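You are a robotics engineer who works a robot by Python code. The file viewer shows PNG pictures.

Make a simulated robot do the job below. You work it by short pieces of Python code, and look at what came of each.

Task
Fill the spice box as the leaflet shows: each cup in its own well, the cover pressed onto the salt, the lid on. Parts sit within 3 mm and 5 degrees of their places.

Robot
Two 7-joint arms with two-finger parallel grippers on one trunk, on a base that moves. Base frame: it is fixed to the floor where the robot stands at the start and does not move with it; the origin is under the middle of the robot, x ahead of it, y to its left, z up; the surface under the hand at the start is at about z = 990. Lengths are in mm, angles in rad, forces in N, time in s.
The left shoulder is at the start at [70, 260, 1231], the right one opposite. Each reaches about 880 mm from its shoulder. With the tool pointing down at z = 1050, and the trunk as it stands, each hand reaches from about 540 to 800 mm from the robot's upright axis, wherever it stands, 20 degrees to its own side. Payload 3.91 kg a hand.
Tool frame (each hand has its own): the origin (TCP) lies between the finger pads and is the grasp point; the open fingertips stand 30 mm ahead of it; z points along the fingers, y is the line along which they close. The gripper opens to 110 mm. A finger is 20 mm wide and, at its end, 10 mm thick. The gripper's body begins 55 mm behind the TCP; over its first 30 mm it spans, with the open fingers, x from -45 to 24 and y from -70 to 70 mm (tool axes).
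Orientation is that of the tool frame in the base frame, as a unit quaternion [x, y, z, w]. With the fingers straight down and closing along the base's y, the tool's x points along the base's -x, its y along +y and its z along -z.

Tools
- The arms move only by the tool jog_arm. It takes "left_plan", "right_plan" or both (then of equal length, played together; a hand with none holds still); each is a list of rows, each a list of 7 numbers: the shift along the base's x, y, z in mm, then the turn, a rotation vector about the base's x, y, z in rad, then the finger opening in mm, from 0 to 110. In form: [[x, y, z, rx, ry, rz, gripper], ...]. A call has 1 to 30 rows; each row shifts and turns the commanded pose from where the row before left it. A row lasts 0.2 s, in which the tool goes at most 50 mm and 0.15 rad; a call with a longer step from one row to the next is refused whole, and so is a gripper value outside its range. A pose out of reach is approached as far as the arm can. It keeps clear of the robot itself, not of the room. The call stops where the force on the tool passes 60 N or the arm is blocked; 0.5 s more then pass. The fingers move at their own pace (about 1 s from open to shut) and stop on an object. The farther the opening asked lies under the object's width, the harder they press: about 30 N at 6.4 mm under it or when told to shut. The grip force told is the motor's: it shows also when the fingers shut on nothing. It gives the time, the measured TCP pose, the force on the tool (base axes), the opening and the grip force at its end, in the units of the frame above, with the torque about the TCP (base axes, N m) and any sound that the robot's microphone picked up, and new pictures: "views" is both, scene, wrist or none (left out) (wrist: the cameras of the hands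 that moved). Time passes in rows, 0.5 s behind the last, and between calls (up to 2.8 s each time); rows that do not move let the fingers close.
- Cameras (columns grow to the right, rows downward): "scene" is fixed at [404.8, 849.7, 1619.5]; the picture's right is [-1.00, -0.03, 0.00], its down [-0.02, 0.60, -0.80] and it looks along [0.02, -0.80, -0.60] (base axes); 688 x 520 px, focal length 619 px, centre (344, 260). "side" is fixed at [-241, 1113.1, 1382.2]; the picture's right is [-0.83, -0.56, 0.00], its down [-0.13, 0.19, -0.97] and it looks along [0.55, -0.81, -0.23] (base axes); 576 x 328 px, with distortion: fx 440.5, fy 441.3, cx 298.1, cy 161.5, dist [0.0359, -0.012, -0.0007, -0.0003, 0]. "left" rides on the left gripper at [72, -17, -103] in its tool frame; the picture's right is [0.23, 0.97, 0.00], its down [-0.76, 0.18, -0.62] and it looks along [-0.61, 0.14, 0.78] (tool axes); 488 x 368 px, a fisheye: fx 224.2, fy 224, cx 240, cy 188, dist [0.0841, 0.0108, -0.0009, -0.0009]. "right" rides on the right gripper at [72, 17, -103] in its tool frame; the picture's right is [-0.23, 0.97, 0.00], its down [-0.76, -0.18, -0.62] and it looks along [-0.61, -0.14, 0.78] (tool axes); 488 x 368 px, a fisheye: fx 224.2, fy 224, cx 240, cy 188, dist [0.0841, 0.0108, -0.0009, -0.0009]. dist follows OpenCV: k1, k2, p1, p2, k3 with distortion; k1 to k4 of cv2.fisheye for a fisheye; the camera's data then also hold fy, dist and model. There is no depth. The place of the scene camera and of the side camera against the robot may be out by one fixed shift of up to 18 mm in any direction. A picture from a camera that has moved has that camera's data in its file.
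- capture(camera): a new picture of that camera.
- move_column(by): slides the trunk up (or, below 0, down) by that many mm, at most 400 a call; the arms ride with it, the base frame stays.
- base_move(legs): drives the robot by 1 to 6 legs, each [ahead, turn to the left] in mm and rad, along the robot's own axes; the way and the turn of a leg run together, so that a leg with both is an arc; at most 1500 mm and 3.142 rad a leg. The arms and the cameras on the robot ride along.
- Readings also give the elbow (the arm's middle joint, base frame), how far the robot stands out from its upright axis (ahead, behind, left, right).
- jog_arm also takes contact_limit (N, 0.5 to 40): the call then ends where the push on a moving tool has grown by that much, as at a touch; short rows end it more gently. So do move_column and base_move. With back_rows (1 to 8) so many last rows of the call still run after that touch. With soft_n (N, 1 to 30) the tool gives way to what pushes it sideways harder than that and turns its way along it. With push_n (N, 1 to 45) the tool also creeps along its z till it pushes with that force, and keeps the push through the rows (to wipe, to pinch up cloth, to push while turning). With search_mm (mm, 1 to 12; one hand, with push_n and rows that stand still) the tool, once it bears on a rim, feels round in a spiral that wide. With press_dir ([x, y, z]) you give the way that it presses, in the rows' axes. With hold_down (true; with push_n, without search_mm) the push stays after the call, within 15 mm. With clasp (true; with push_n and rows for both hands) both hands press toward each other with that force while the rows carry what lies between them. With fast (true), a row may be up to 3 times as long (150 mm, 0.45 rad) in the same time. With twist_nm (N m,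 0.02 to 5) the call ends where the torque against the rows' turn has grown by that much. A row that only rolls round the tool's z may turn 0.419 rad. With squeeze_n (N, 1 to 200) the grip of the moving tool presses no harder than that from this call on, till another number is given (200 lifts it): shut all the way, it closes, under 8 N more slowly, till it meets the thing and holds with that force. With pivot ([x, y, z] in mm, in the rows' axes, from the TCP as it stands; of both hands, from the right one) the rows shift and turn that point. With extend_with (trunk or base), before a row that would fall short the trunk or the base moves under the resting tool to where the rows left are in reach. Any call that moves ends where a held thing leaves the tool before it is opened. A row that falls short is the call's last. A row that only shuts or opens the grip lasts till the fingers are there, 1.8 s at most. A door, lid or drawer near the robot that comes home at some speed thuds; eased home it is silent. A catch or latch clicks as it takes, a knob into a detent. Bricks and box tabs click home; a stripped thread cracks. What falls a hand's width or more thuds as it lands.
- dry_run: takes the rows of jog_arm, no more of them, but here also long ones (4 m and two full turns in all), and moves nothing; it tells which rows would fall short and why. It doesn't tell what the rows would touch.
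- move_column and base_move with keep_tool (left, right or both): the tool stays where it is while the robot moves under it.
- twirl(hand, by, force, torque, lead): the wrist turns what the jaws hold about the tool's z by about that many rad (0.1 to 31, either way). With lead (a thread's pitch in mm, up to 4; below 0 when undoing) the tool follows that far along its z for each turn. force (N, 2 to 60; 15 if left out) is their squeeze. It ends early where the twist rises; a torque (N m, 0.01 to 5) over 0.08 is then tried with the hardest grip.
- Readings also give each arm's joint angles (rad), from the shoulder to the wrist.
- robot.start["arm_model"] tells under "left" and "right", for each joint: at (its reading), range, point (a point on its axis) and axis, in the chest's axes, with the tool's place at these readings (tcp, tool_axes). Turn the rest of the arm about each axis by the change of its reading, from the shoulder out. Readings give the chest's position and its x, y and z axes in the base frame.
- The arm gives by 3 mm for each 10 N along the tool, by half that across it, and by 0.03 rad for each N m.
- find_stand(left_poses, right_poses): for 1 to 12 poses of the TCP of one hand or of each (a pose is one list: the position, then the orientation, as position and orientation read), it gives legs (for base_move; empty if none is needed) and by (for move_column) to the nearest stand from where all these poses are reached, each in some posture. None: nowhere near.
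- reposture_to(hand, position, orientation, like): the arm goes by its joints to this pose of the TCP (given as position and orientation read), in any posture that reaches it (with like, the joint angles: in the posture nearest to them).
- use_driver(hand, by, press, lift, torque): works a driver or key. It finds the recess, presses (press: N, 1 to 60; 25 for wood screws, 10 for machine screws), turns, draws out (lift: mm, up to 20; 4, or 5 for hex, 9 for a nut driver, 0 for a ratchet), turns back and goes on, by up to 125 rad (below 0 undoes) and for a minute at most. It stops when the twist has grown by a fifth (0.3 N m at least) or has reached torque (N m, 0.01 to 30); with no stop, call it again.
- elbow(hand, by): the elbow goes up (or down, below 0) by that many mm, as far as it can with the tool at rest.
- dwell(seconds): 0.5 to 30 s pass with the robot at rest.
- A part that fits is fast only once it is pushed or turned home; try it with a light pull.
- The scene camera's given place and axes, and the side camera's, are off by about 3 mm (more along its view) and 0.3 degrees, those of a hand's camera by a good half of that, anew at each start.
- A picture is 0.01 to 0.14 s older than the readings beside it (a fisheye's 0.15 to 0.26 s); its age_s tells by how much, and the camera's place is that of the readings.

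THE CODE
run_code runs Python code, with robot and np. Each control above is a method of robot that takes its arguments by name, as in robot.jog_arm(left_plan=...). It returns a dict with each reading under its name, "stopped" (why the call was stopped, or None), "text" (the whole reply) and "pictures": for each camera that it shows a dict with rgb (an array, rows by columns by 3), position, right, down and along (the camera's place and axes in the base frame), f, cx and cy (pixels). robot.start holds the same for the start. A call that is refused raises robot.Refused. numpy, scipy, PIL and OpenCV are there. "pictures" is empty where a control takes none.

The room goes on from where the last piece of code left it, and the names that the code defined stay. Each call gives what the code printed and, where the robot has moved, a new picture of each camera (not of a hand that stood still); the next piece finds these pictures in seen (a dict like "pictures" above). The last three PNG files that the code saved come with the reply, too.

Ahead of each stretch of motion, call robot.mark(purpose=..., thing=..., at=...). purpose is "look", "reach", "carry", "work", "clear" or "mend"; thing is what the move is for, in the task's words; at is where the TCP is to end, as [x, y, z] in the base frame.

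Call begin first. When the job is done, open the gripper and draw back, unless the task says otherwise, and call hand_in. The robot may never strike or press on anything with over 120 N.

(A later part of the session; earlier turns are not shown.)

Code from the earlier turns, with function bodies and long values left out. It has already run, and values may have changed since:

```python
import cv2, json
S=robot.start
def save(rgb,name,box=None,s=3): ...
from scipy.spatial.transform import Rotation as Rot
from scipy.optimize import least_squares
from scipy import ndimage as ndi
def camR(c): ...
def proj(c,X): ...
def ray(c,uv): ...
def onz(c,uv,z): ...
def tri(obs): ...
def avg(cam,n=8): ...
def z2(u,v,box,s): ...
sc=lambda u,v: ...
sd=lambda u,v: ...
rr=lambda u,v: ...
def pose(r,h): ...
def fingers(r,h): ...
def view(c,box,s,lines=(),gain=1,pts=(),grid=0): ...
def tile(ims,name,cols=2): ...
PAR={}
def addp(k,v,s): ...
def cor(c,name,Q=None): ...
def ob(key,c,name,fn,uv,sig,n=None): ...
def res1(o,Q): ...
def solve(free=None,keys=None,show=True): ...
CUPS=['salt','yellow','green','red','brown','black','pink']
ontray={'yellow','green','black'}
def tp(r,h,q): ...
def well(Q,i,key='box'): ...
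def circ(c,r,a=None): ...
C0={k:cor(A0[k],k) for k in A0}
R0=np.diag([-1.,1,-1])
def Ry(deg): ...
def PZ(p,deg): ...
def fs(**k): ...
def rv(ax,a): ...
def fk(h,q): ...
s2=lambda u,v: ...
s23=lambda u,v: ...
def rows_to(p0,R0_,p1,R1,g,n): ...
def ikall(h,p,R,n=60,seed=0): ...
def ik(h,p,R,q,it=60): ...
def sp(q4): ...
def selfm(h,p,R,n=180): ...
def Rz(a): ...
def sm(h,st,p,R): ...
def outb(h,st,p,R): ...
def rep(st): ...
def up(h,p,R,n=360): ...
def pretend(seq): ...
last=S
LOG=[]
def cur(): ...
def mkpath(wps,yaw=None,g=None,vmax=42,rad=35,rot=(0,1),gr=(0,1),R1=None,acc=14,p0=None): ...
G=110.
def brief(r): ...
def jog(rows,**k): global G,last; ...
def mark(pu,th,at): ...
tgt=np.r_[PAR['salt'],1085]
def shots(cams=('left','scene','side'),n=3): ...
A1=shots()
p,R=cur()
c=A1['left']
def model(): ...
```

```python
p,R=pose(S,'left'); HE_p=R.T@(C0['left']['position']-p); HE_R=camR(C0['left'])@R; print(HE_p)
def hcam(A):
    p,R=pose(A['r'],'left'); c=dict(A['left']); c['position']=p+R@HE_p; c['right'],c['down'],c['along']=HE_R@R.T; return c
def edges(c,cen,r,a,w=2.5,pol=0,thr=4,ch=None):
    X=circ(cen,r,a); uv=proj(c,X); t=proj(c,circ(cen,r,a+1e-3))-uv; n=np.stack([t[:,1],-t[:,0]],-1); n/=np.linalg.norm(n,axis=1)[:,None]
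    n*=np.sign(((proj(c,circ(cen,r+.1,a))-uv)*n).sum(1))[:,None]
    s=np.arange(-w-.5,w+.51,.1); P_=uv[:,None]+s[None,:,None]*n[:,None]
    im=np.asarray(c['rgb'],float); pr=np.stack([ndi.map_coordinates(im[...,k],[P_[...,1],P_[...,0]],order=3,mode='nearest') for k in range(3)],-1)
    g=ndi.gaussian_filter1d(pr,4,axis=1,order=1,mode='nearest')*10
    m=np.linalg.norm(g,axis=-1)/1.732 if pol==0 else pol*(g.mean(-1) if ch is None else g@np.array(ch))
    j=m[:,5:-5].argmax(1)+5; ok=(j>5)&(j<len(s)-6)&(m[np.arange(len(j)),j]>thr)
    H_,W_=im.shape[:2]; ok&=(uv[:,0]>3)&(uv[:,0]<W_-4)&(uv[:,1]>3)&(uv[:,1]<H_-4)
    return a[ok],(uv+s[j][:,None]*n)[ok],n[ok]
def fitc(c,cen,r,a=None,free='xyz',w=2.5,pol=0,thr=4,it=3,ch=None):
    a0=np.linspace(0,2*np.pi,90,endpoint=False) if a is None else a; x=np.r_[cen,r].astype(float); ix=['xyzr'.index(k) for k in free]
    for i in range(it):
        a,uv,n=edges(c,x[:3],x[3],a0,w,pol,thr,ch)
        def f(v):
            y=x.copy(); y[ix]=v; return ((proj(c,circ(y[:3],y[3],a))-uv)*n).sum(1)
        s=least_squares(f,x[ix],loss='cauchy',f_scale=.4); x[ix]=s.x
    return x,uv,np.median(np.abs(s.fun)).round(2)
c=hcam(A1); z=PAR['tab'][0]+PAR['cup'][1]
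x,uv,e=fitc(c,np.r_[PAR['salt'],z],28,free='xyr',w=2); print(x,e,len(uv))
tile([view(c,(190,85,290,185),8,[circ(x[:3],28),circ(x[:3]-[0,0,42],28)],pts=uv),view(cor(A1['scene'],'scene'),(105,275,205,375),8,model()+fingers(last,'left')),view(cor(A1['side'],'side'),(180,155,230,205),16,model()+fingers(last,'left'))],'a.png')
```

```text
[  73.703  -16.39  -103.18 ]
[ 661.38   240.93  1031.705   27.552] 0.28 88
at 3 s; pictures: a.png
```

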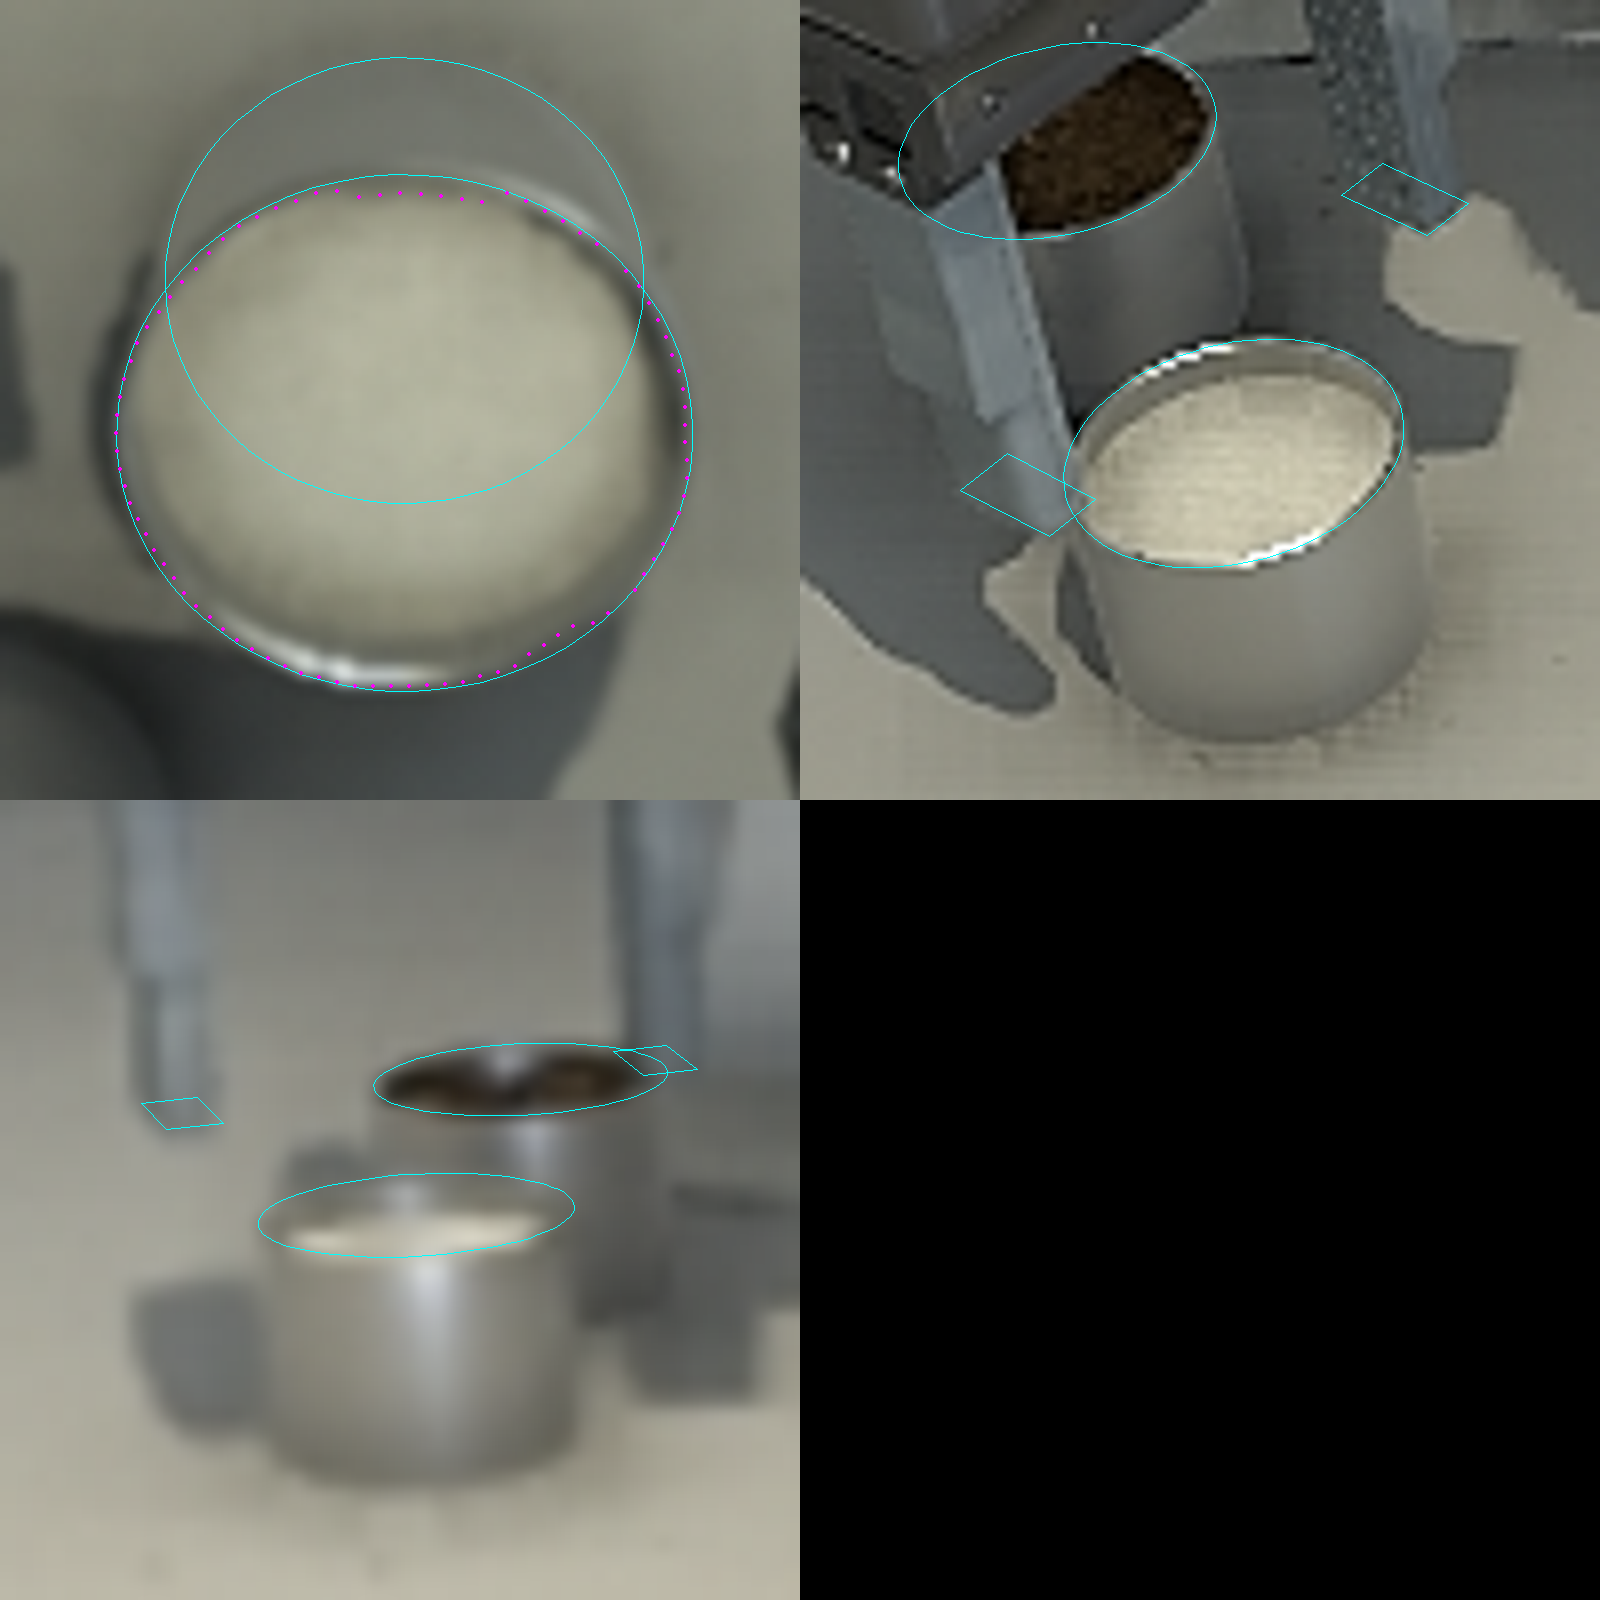

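```python
tgt=np.array([660.7,241.2,1045])
jog(mkpath([tgt],-30)+[[0,0,0,0,0,0,76],[0,0,0,0,0,0,0]],squeeze_n=20)
A2=shots(('left',))
if 50<last['left_gripper_width']<58:
    mark('carry','salt cup',np.r_[PAR['box'][:2],1056])
    last=robot.move_column(by=80); brief(last)
    A3=shots()
    ims=[]
    for A in(A2,A3):
        p,R=pose(A['r'],'left'); ims.append(view(hcam(A),(165,105,295,235),6,[circ(p-[0,0,13.3],28),circ(p-[0,0,55.3],28)]+fingers(A['r'],'left')))
    tile(ims,'a.png')
```

```text
t 5.0 stop None p [ 662.   243.7 1043.9] yaw,ry,rx [-30.13   0.    -0.  ] F [-0.3, -0.4, -0.1] T [-0.01, 0.04, 0.03] w 55.6 17.1 q [1.953, 0.206, -2.318, 1.047, -1.168, 0.649, 1.88] chest [-0.1, 0.7, 1231.0]
    {'left_mean force': [0.01, 0.11, 0.08], 'right_mean force': [0.08, -0.22, 0.08], "left joints allow a turn about the tool's z of": [5.061, -1.222]}
t 6.5 stop None p [ 660.9  243.4 1124.4] yaw,ry,rx [-29.91  -0.03   0.11] F [-0.1, -0.8, 0.1] T [0.01, 0.0, 0.02] w 55.2 17.9 q [1.955, 0.208, -2.32, 1.054, -1.162, 0.648, 1.885] chest [0.3, 0.2, 1310.6]
at 7 s; pictures: scene, right, left, side, a.png
```

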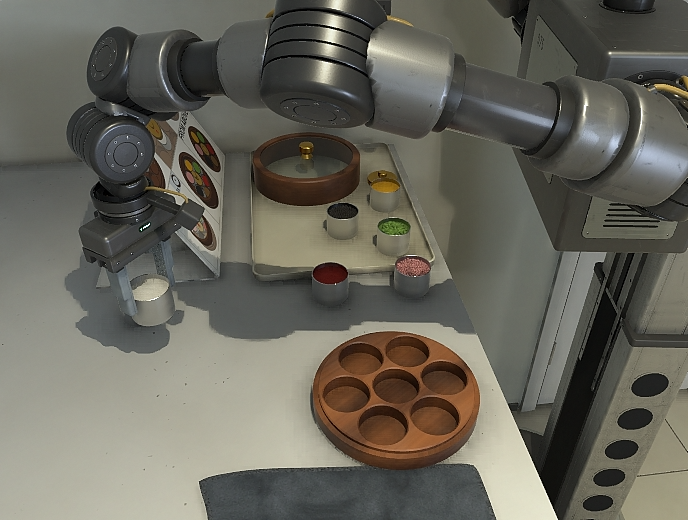

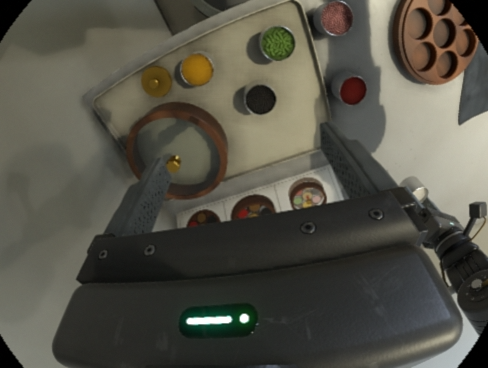

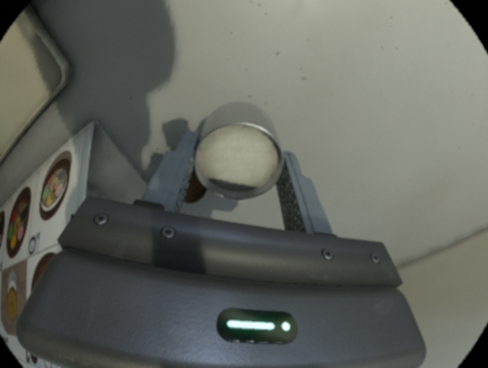

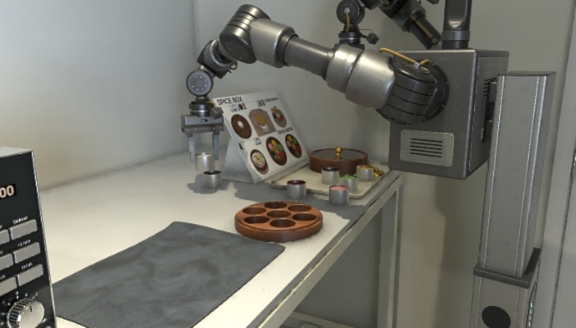

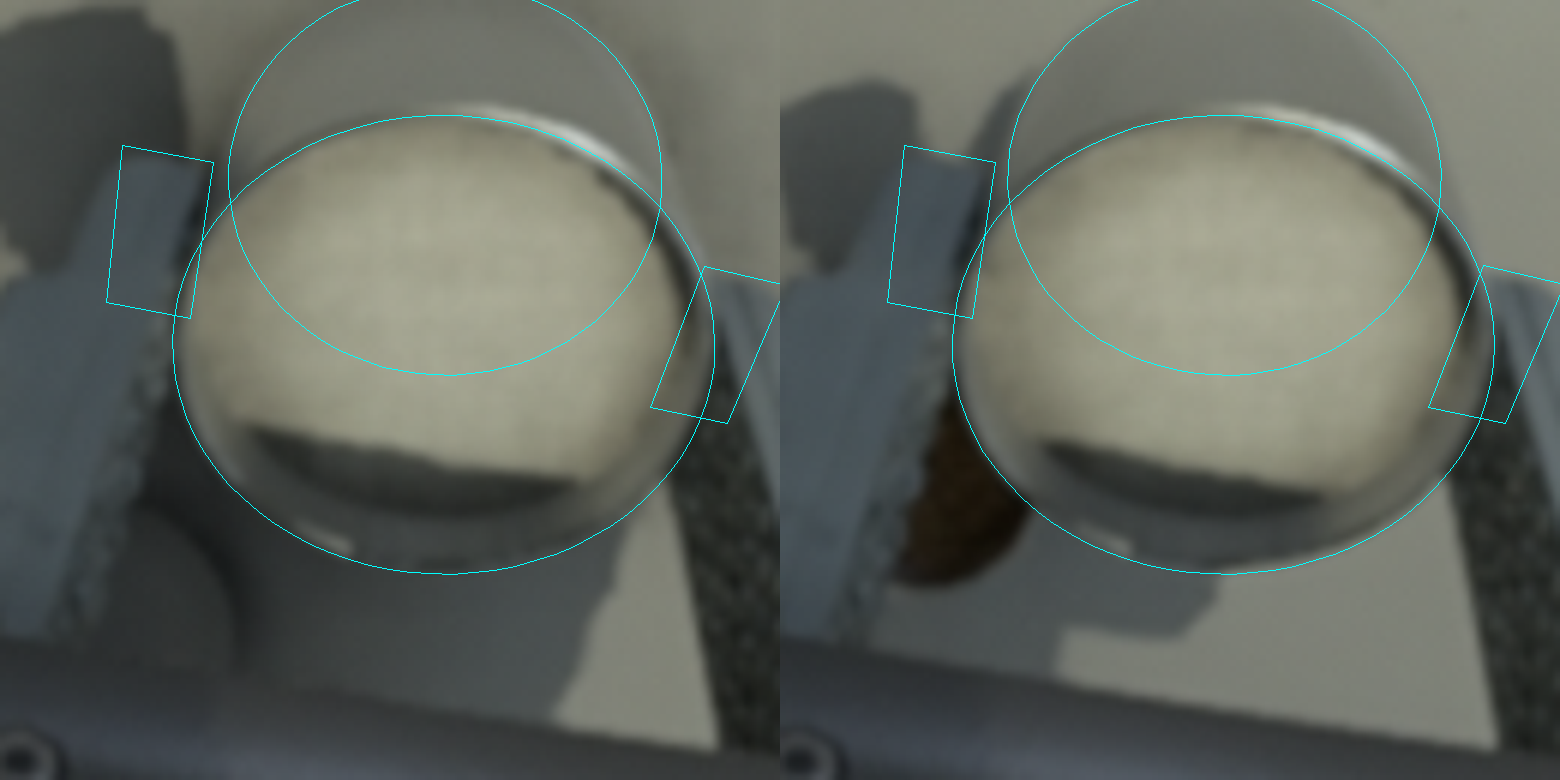

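```python
A3['right']=avg('right',3)
last=robot.base_move(legs=[[-190,0]]); brief(last); print(last['robot x, y, heading'])
if not last['stopped']:
    tgt=np.r_[PAR['box'][:2],1085]
    jog(mkpath([tgt+[8,-5,22],tgt],-30))
    A4=shots()
    p,R=cur(); Lc=[circ(p-[0,0,13.3],28),circ(p-[0,0,55.3],28)]
    view(hcam(A4),(60,0,420,250),4,model()+Lc).save('a.png')
    tile([view(cor(A4['scene'],'scene'),(330,300,460,430),6,model()+Lc),view(cor(A4['side'],'side'),(246,165,311,230),12,model()+Lc)],'b.png')
```

```text
t 8.7 stop None p [ 474.5  243.4 1124.8] yaw,ry,rx [-30.02   0.11   0.03] F [0.2, -0.6, -0.8] T [-0.03, -0.01, 0.02] w 55.2 17.7 q [1.957, 0.208, -2.32, 1.052, -1.162, 0.649, 1.883] chest [-188.5, 1.1, 1310.0]
[-190.0, -2.6, -0.005]
t 10.5 stop None p [ 341.4  319.  1087.1] yaw,ry,rx [-30.02   0.11   0.03] F [0.0, 0.1, -1.4] T [0.0, 0.02, 0.0] w 55.2 18.2 q [2.033, 0.644, -2.224, 1.789, -1.143, 0.283, 2.131] chest [-188.3, 1.3, 1310.2]
    {"left joints allow a turn about the tool's z of": [5.236, -0.873]}
at 11 s; pictures: scene, right, left, side, a.png, b.png
```

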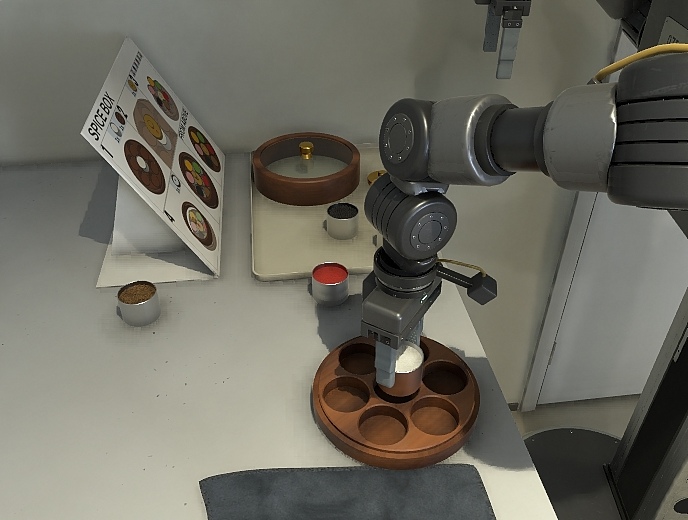

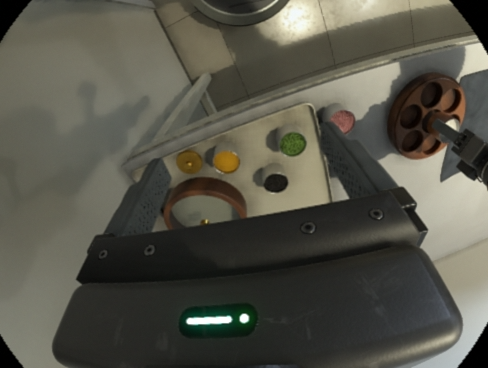

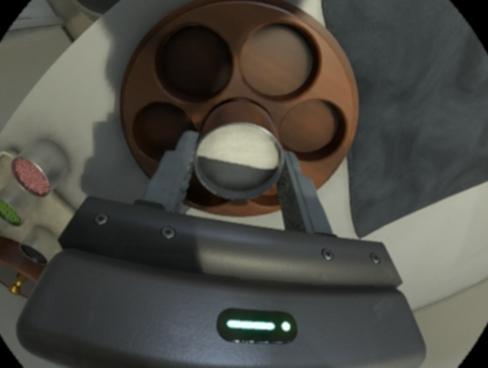

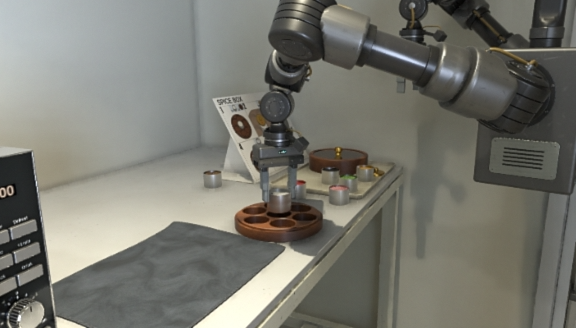

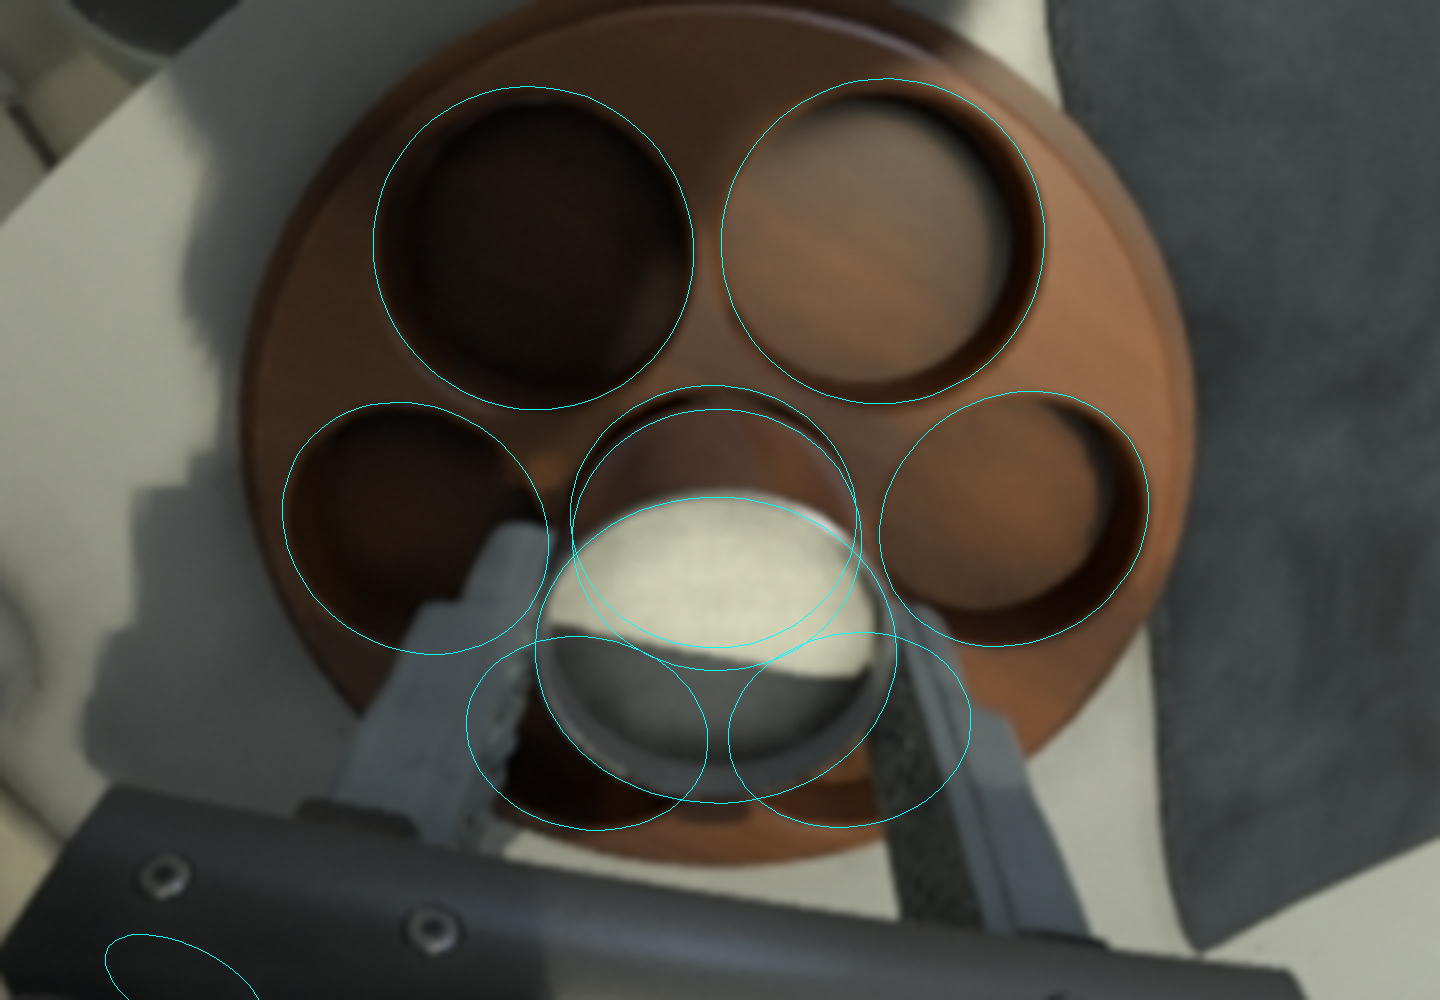

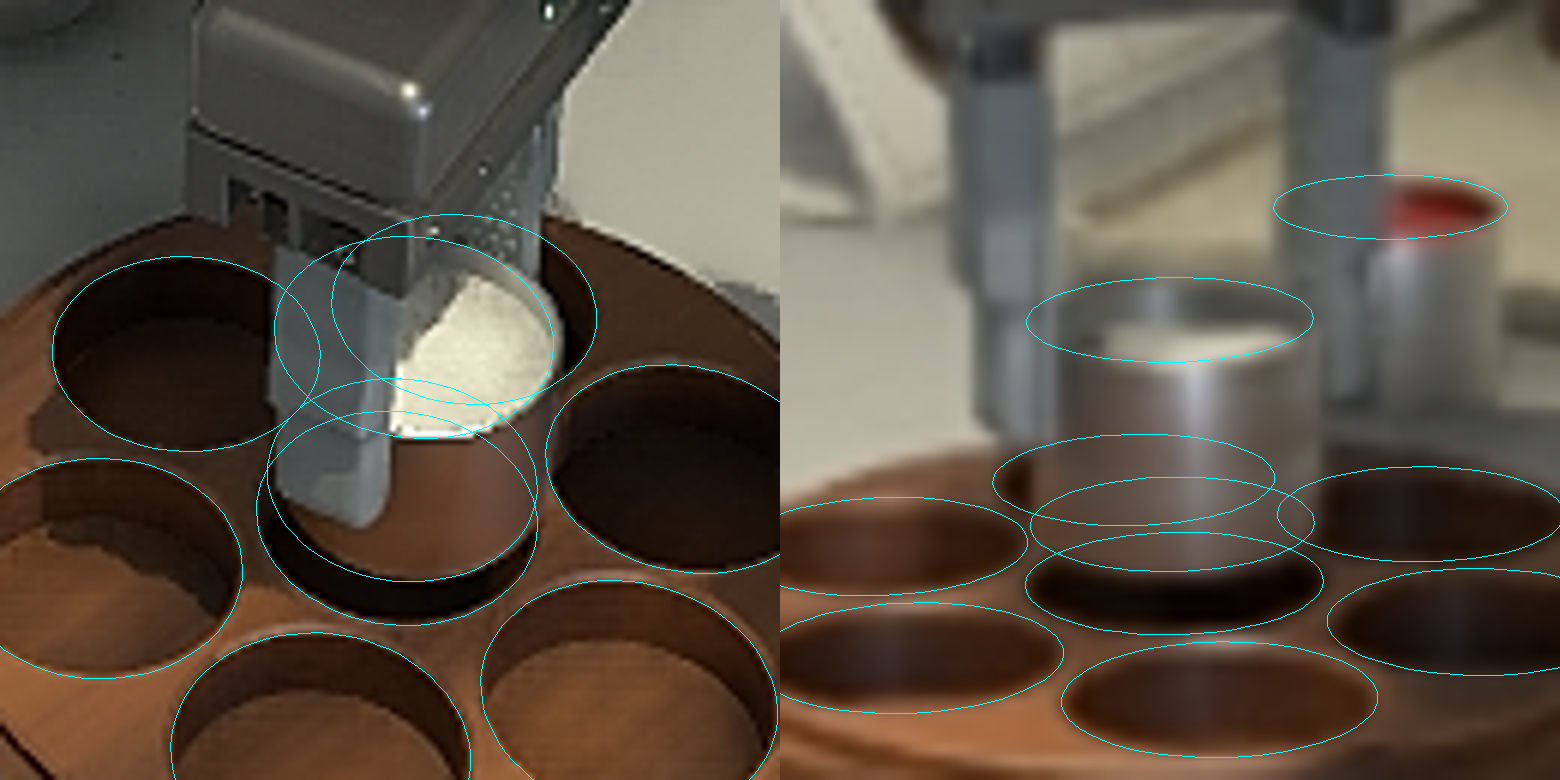

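```python
AA=np.linspace(0,2*np.pi,72,endpoint=False)
def handmask(A,c,extra=()):
    p,R=pose(A['r'],'left'); w=A['r']['left_gripper_width']/2; M=np.zeros(c['rgb'].shape[:2],np.uint8)
    def hull(X): cv2.fillConvexPoly(M,cv2.convexHull(np.round(proj(c,X)).astype(np.int32)),1)
    for s in(1,-1):
        hull(p+np.array([[x,s*(w+y),z] for x in(-10,10) for y in(0,10) for z in(30,0)])@R.T)
        hull(p+np.array([[x,s*(w+y),z] for x in(-11,11) for y in(0,17) for z in(5,-25,-55)])@R.T)
    if c.get('model')=='fisheye': cv2.fillPoly(M,[np.array([[84,193],[385,240],[440,368],[0,368]])],1)
    for X in extra: hull(X)
    return cv2.dilate(M,np.ones((7,7),np.uint8))
def vis(M,uv):
    u=np.clip(np.round(uv).astype(int),0,[M.shape[1]-1,M.shape[0]-1]); return M[u[:,1],u[:,0]]==0
def cyl(top,r,h): return np.r_[circ(top,r),circ(np.array(top)-[0,0,h],r)]
def bw(x,i): return x[:3]+(0 if i==6 else 64*np.array([np.cos(x[3]+i*np.pi/3),np.sin(x[3]+i*np.pi/3),0]))
def fitmulti(c,x0,items,free,M=None,w=2.5,it=3):
    x=np.array(x0,float)
    for k in range(it):
        E=[]
        for fn,a0,pol,thr in items:
            a,uv,n=edges(c,*fn(x),a0,w,pol,thr); ok=vis(M,uv) if M is not None else np.ones(len(a),bool); E.append((fn,a[ok],uv[ok],n[ok]))
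        def f(v):
            y=x.copy(); y[free]=v; return np.concatenate([((proj(c,circ(*fn(y),a))-uv)*n).sum(1) for fn,a,uv,n in E if len(a)])
        s=least_squares(f,x[free],loss='cauchy',f_scale=.4); x[free]=s.x
    return x,np.concatenate([e[2] for e in E]),np.median(np.abs(s.fun)).round(2)
A2x=np.linspace(0,2*np.pi,200,endpoint=False)
def boxitems(ws): return [((lambda x,i=i:(bw(x,i),x[4])),AA,1,2) for i in ws]+[((lambda x:(x[:3]-[0,0,x[6]],x[5])),A2x,1,6)]
B0=np.r_[well(PAR,6),PAR['box'][2],29.5,105,5]
c=hcam(A4); p,R=cur(); M=handmask(A4,c,[cyl(p-[0,0,13.3],29,43)])
xb,uvb,e=fitmulti(c,B0,boxitems(range(6)),[0,1,2,3,4,5],M); print('box hand',xb,e)
for nm in('scene','side'):
    x_,_,e=fitmulti(C0[nm],B0,boxitems(range(7))[:-1],[0,1,3,4],None,w=1.5); print(nm,x_,e)
for A in(A2,A3,A4):
    pp,RR=pose(A['r'],'left'); x,uv,e=fitc(hcam(A),pp+RR@[1,0,13],28,free='xyz',w=2); print('cup in tool',RR.T@(x[:3]-pp),e)
view(c,(110,0,370,225),6,[],1.8,pts=np.r_[uvb,uv]).save('a.png')
TL=np.array([764.4,98.7,1252.5]); TR=np.array([829.5,-317.9,1252]); BL=np.array([618.8,70.6,992])
u,v=np.meshgrid(np.linspace(-.03,1.03,1300),np.linspace(-.03,1.03,930)); X=TL+u[...,None]*(TR-TL)+v[...,None]*(BL-TL)
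m=proj(cor(A4['scene'],'scene'),X).astype(np.float32); save(np.clip(cv2.remap(A4['scene']['rgb'].astype(np.float32),m[...,0],m[...,1],cv2.INTER_CUBIC)*1.6,0,255),'b.png',s=1)
```

```text
box hand [ 343.117  317.864 1017.01     0.248   29.337  105.175    5.   ] 0.3
scene [ 341.878  318.021 1019.185    0.244   29.165  105.       5.   ] 0.2
side [ 340.417  319.748 1019.185    0.24    28.274  105.       5.   ] 0.2
cup in tool [-1.281  0.102 15.494] 0.24
cup in tool [-1.273  0.152 15.601] 0.31
cup in tool [-0.201  0.035 14.006] 0.42
at 11 s; pictures: a.png, b.png
```

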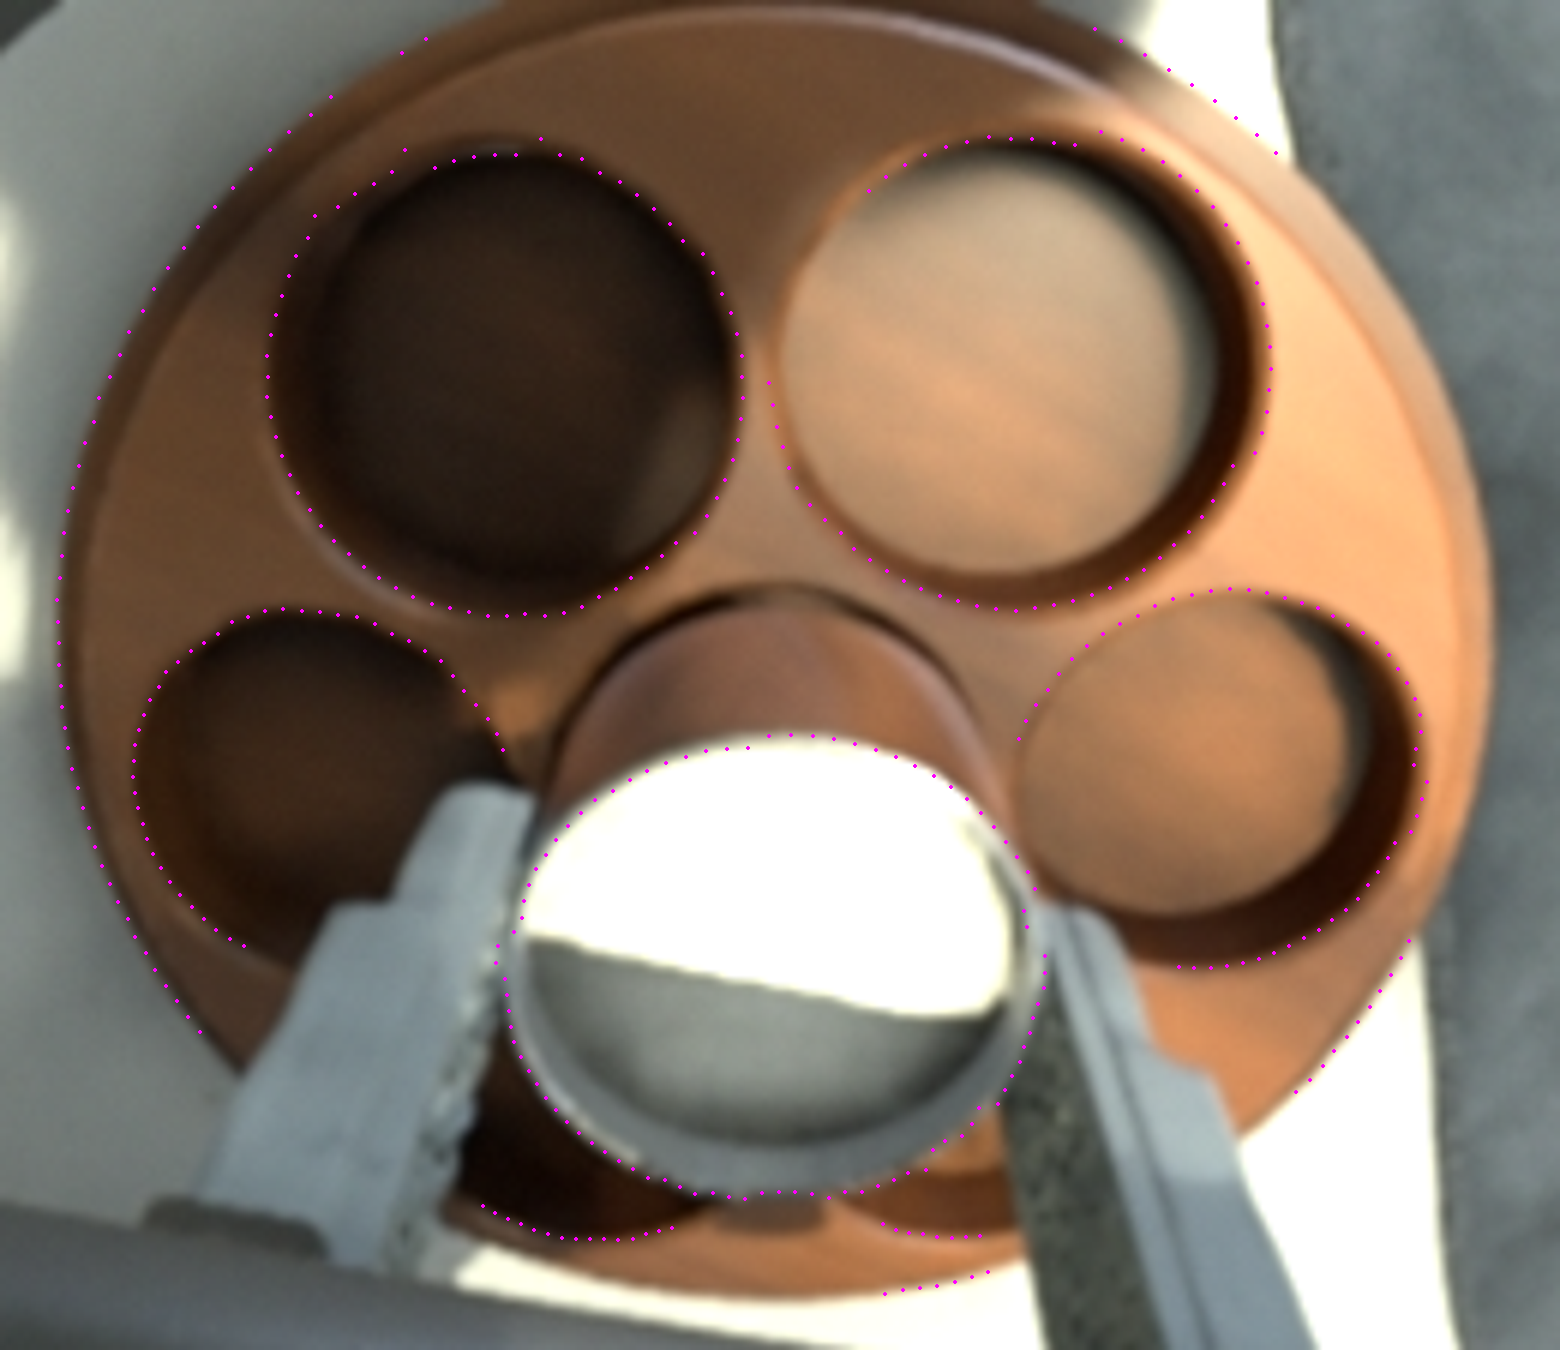

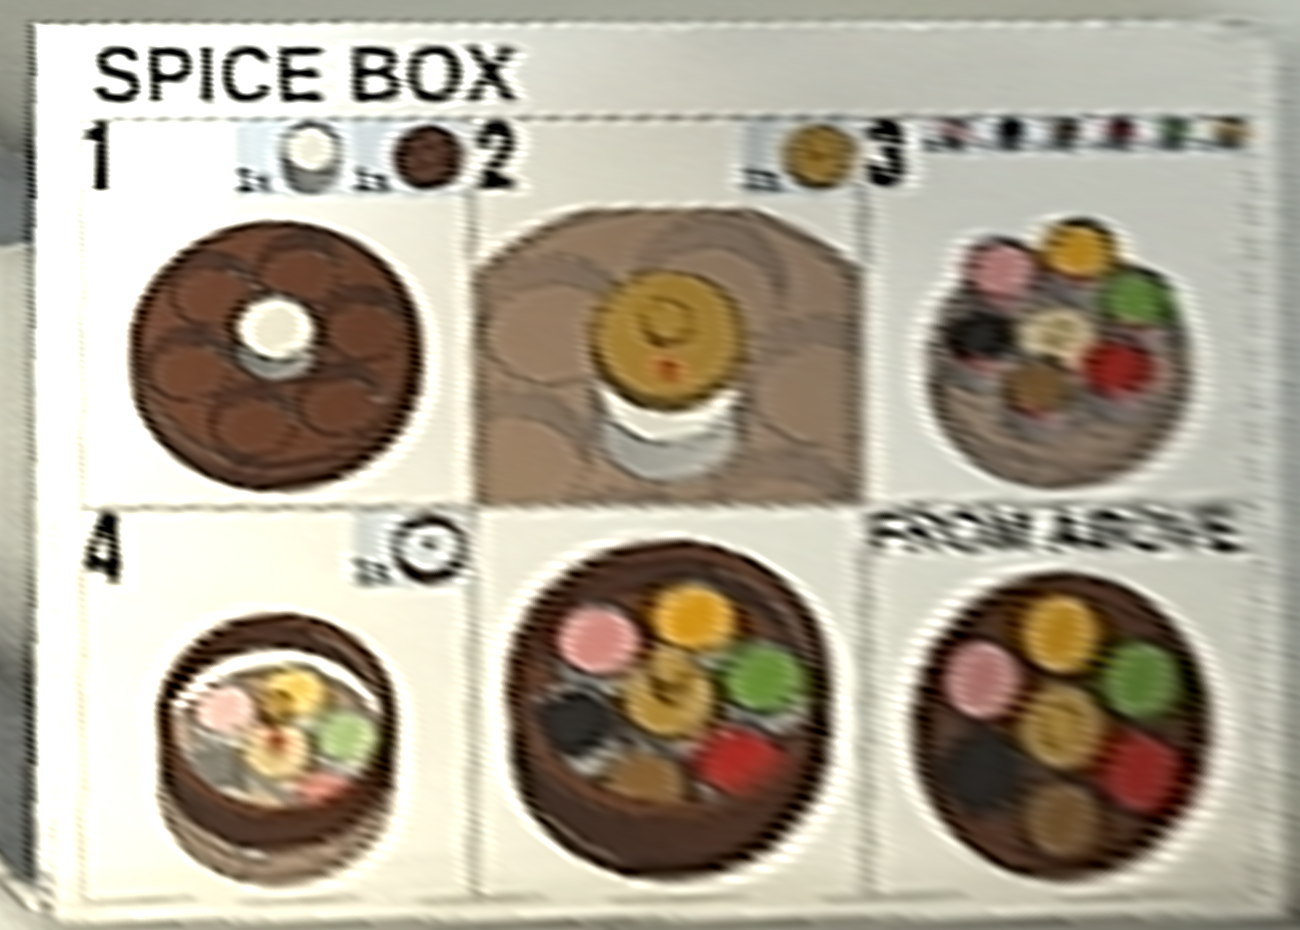

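```python
def down(dx,dy,dz,over=4,cl=4,w=(0,0,0)):
    rows=[[dx*.6,dy*.6,-2.5,*[.6*a for a in w],G],[dx*.4,dy*.4,-4,*[.4*a for a in w],G]]; rem=dz-6.5-3
    n=max(1,int(np.ceil(rem/4.9))); rows+=[[0,0,-rem/n,0,0,0,G]]*n+[[0,0,-1.2,0,0,0,G]]*int(np.ceil((3+over)/1.2))
    return jog([[float(v) for v in r] for r in rows],contact_limit=cl)
r=down(2.0,-1.1,31)
A5=shots()
p,R=cur(); Lc=[circ(p-[0,0,13.3],28)]
tile([view(cor(A5['scene'],'scene'),(330,310,460,440),6,model()+Lc),view(cor(A5['side'],'side'),(246,170,311,235),12,Lc)],'b.png')
```

```text
t 13.4 stop stopped in row 12 (left hand): the force on the tool changed by as much as was asked; the commanded pose now lies on the row's line, as far along as the tool got p [ 343.2  317.2 1056.2] yaw,ry,rx [-30.02   0.08   0.14] F [0.3, 0.1, 0.7] T [0.09, 0.01, 0.02] w 55.2 17.6 q [1.934, 0.653, -2.168, 1.761, -1.159, 0.213, 2.114] chest [-188.7, 1.1, 1310.2]
    {"left joints allow a turn about the tool's z of": [5.236, -0.873], 'stopped in row 12 (left hand)': "the force on the tool changed by as much as was asked; the commanded pose now lies on the row's line, as far along as the tool got"}
at 13 s; pictures: scene, left, side, b.png
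```

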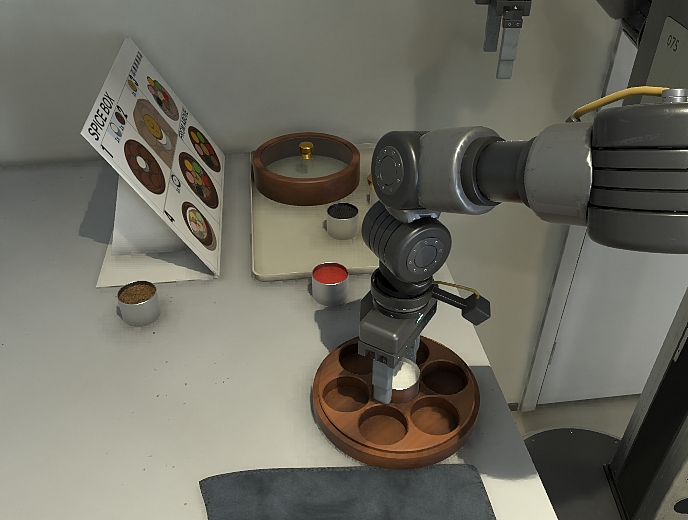

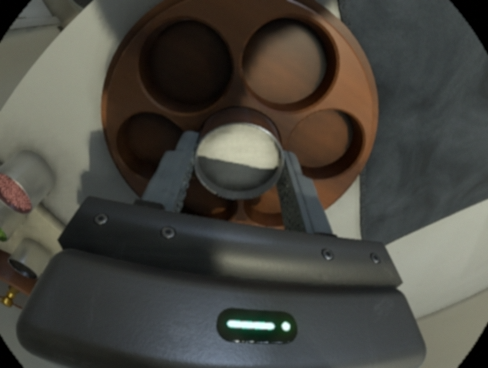

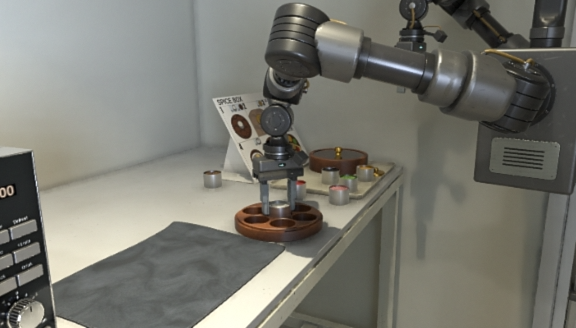

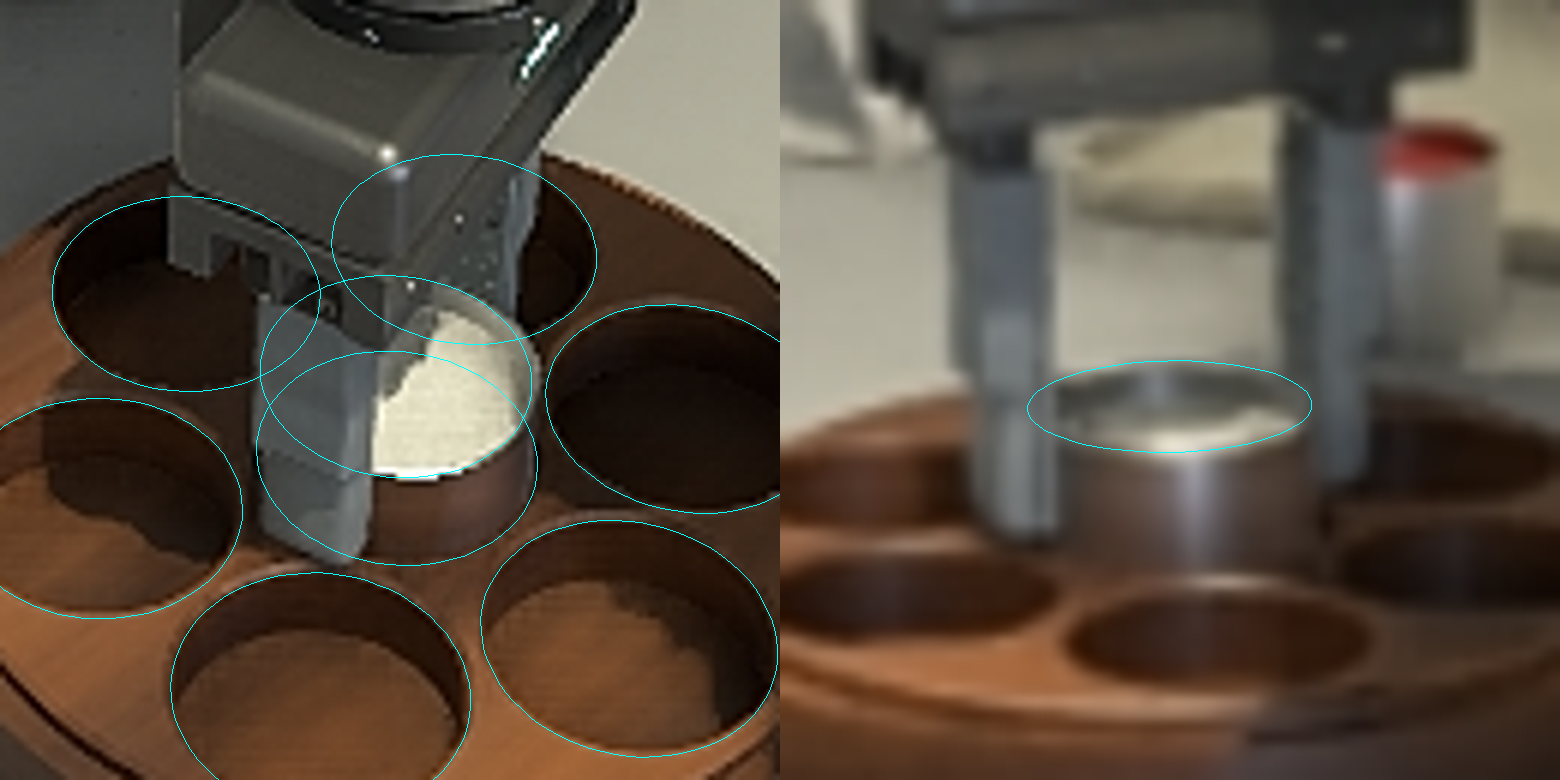

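```python
p,R=cur(); mark('clear','salt cup',p+[0,0,90])
jog([[0,0,0,0,0,0,64]])
last=robot.move_column(by=90); brief(last)
A6=shots()
mark('reach','cover',[346,-245,1032])
last=robot.elbow(hand='right',by=110); print(last['text'])
view(hcam(A6),(110,0,370,225),6,[circ(np.r_[343,317.7,1042.9],28)],1.5).save('a.png')
```

```text
t 14.1 stop None p [ 343.3  317.2 1055.9] yaw,ry,rx [-30.02   0.08   0.14] F [0.0, -0.6, -0.3] T [-0.01, 0.04, 0.02] w 64.4 0.0 q [1.934, 0.653, -2.168, 1.761, -1.159, 0.213, 2.114] chest [-188.6, 1.2, 1310.2]
    {'left_mean force': [-0.04, -0.28, 0.04], 'right_mean force': [0.04, 0.1, -0.22], "left joints allow a turn about the tool's z of": [5.236, -0.873]}
t 15.8 stop None p [ 343.1  317.3 1144.8] yaw,ry,rx [-30.02   0.08   0.14] F [-0.2, 1.6, -0.1] T [0.01, 0.02, -0.02] w 64.4 0.1 q [1.93, 0.654, -2.164, 1.761, -1.161, 0.209, 2.114] chest [-187.8, -0.8, 1401.2]
clock: 17.5
left_position: [342.6, 317.2, 1145.2]
left_orientation: [0.259, 0.966, 0.001, -0.001]
left_force: [0.4, 0.0, 0.4]
left_wrist_torque: [0.02, 0.0, 0.01]
left_gripper_width: 64.4
left_grip_force: 0.2
left_joint angles: [1.932, 0.654, -2.162, 1.763, -1.162, 0.211, 2.115]
left_elbow: [184.1, 467.8, 1496.1]
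right_position: [187.8, -86.8, 1408.3]
right_orientation: [0.0, 1.0, 0.0, -0.001]
right_force: [-0.2, -0.7, 0.1]
right_wrist_torque: [0.01, -0.01, 0.01]
right_gripper_width: 109.9
right_grip_force: 0.1
right_joint angles: [2.875, 0.087, -2.37, 2.084, -0.396, 0.885, -2.71]
right_elbow: [3.3, -270.1, 1760.6]
trunk travel left (down, up): [-911.0, 29.0]
robot x, y, heading: [-189.9, -2.6, -0.005]
stands out: [584.0, 284.0, 553.0, 350.0]
chest position: [-189.0, 0.2, 1401.1]
chest axes: [[1.0, 0.0001, -0.0001], [-0.0001, 1.0, -0.0004], [0.0001, 0.0004, 1.0]]
at 18 s; pictures: scene, right, left, side, a.png
```

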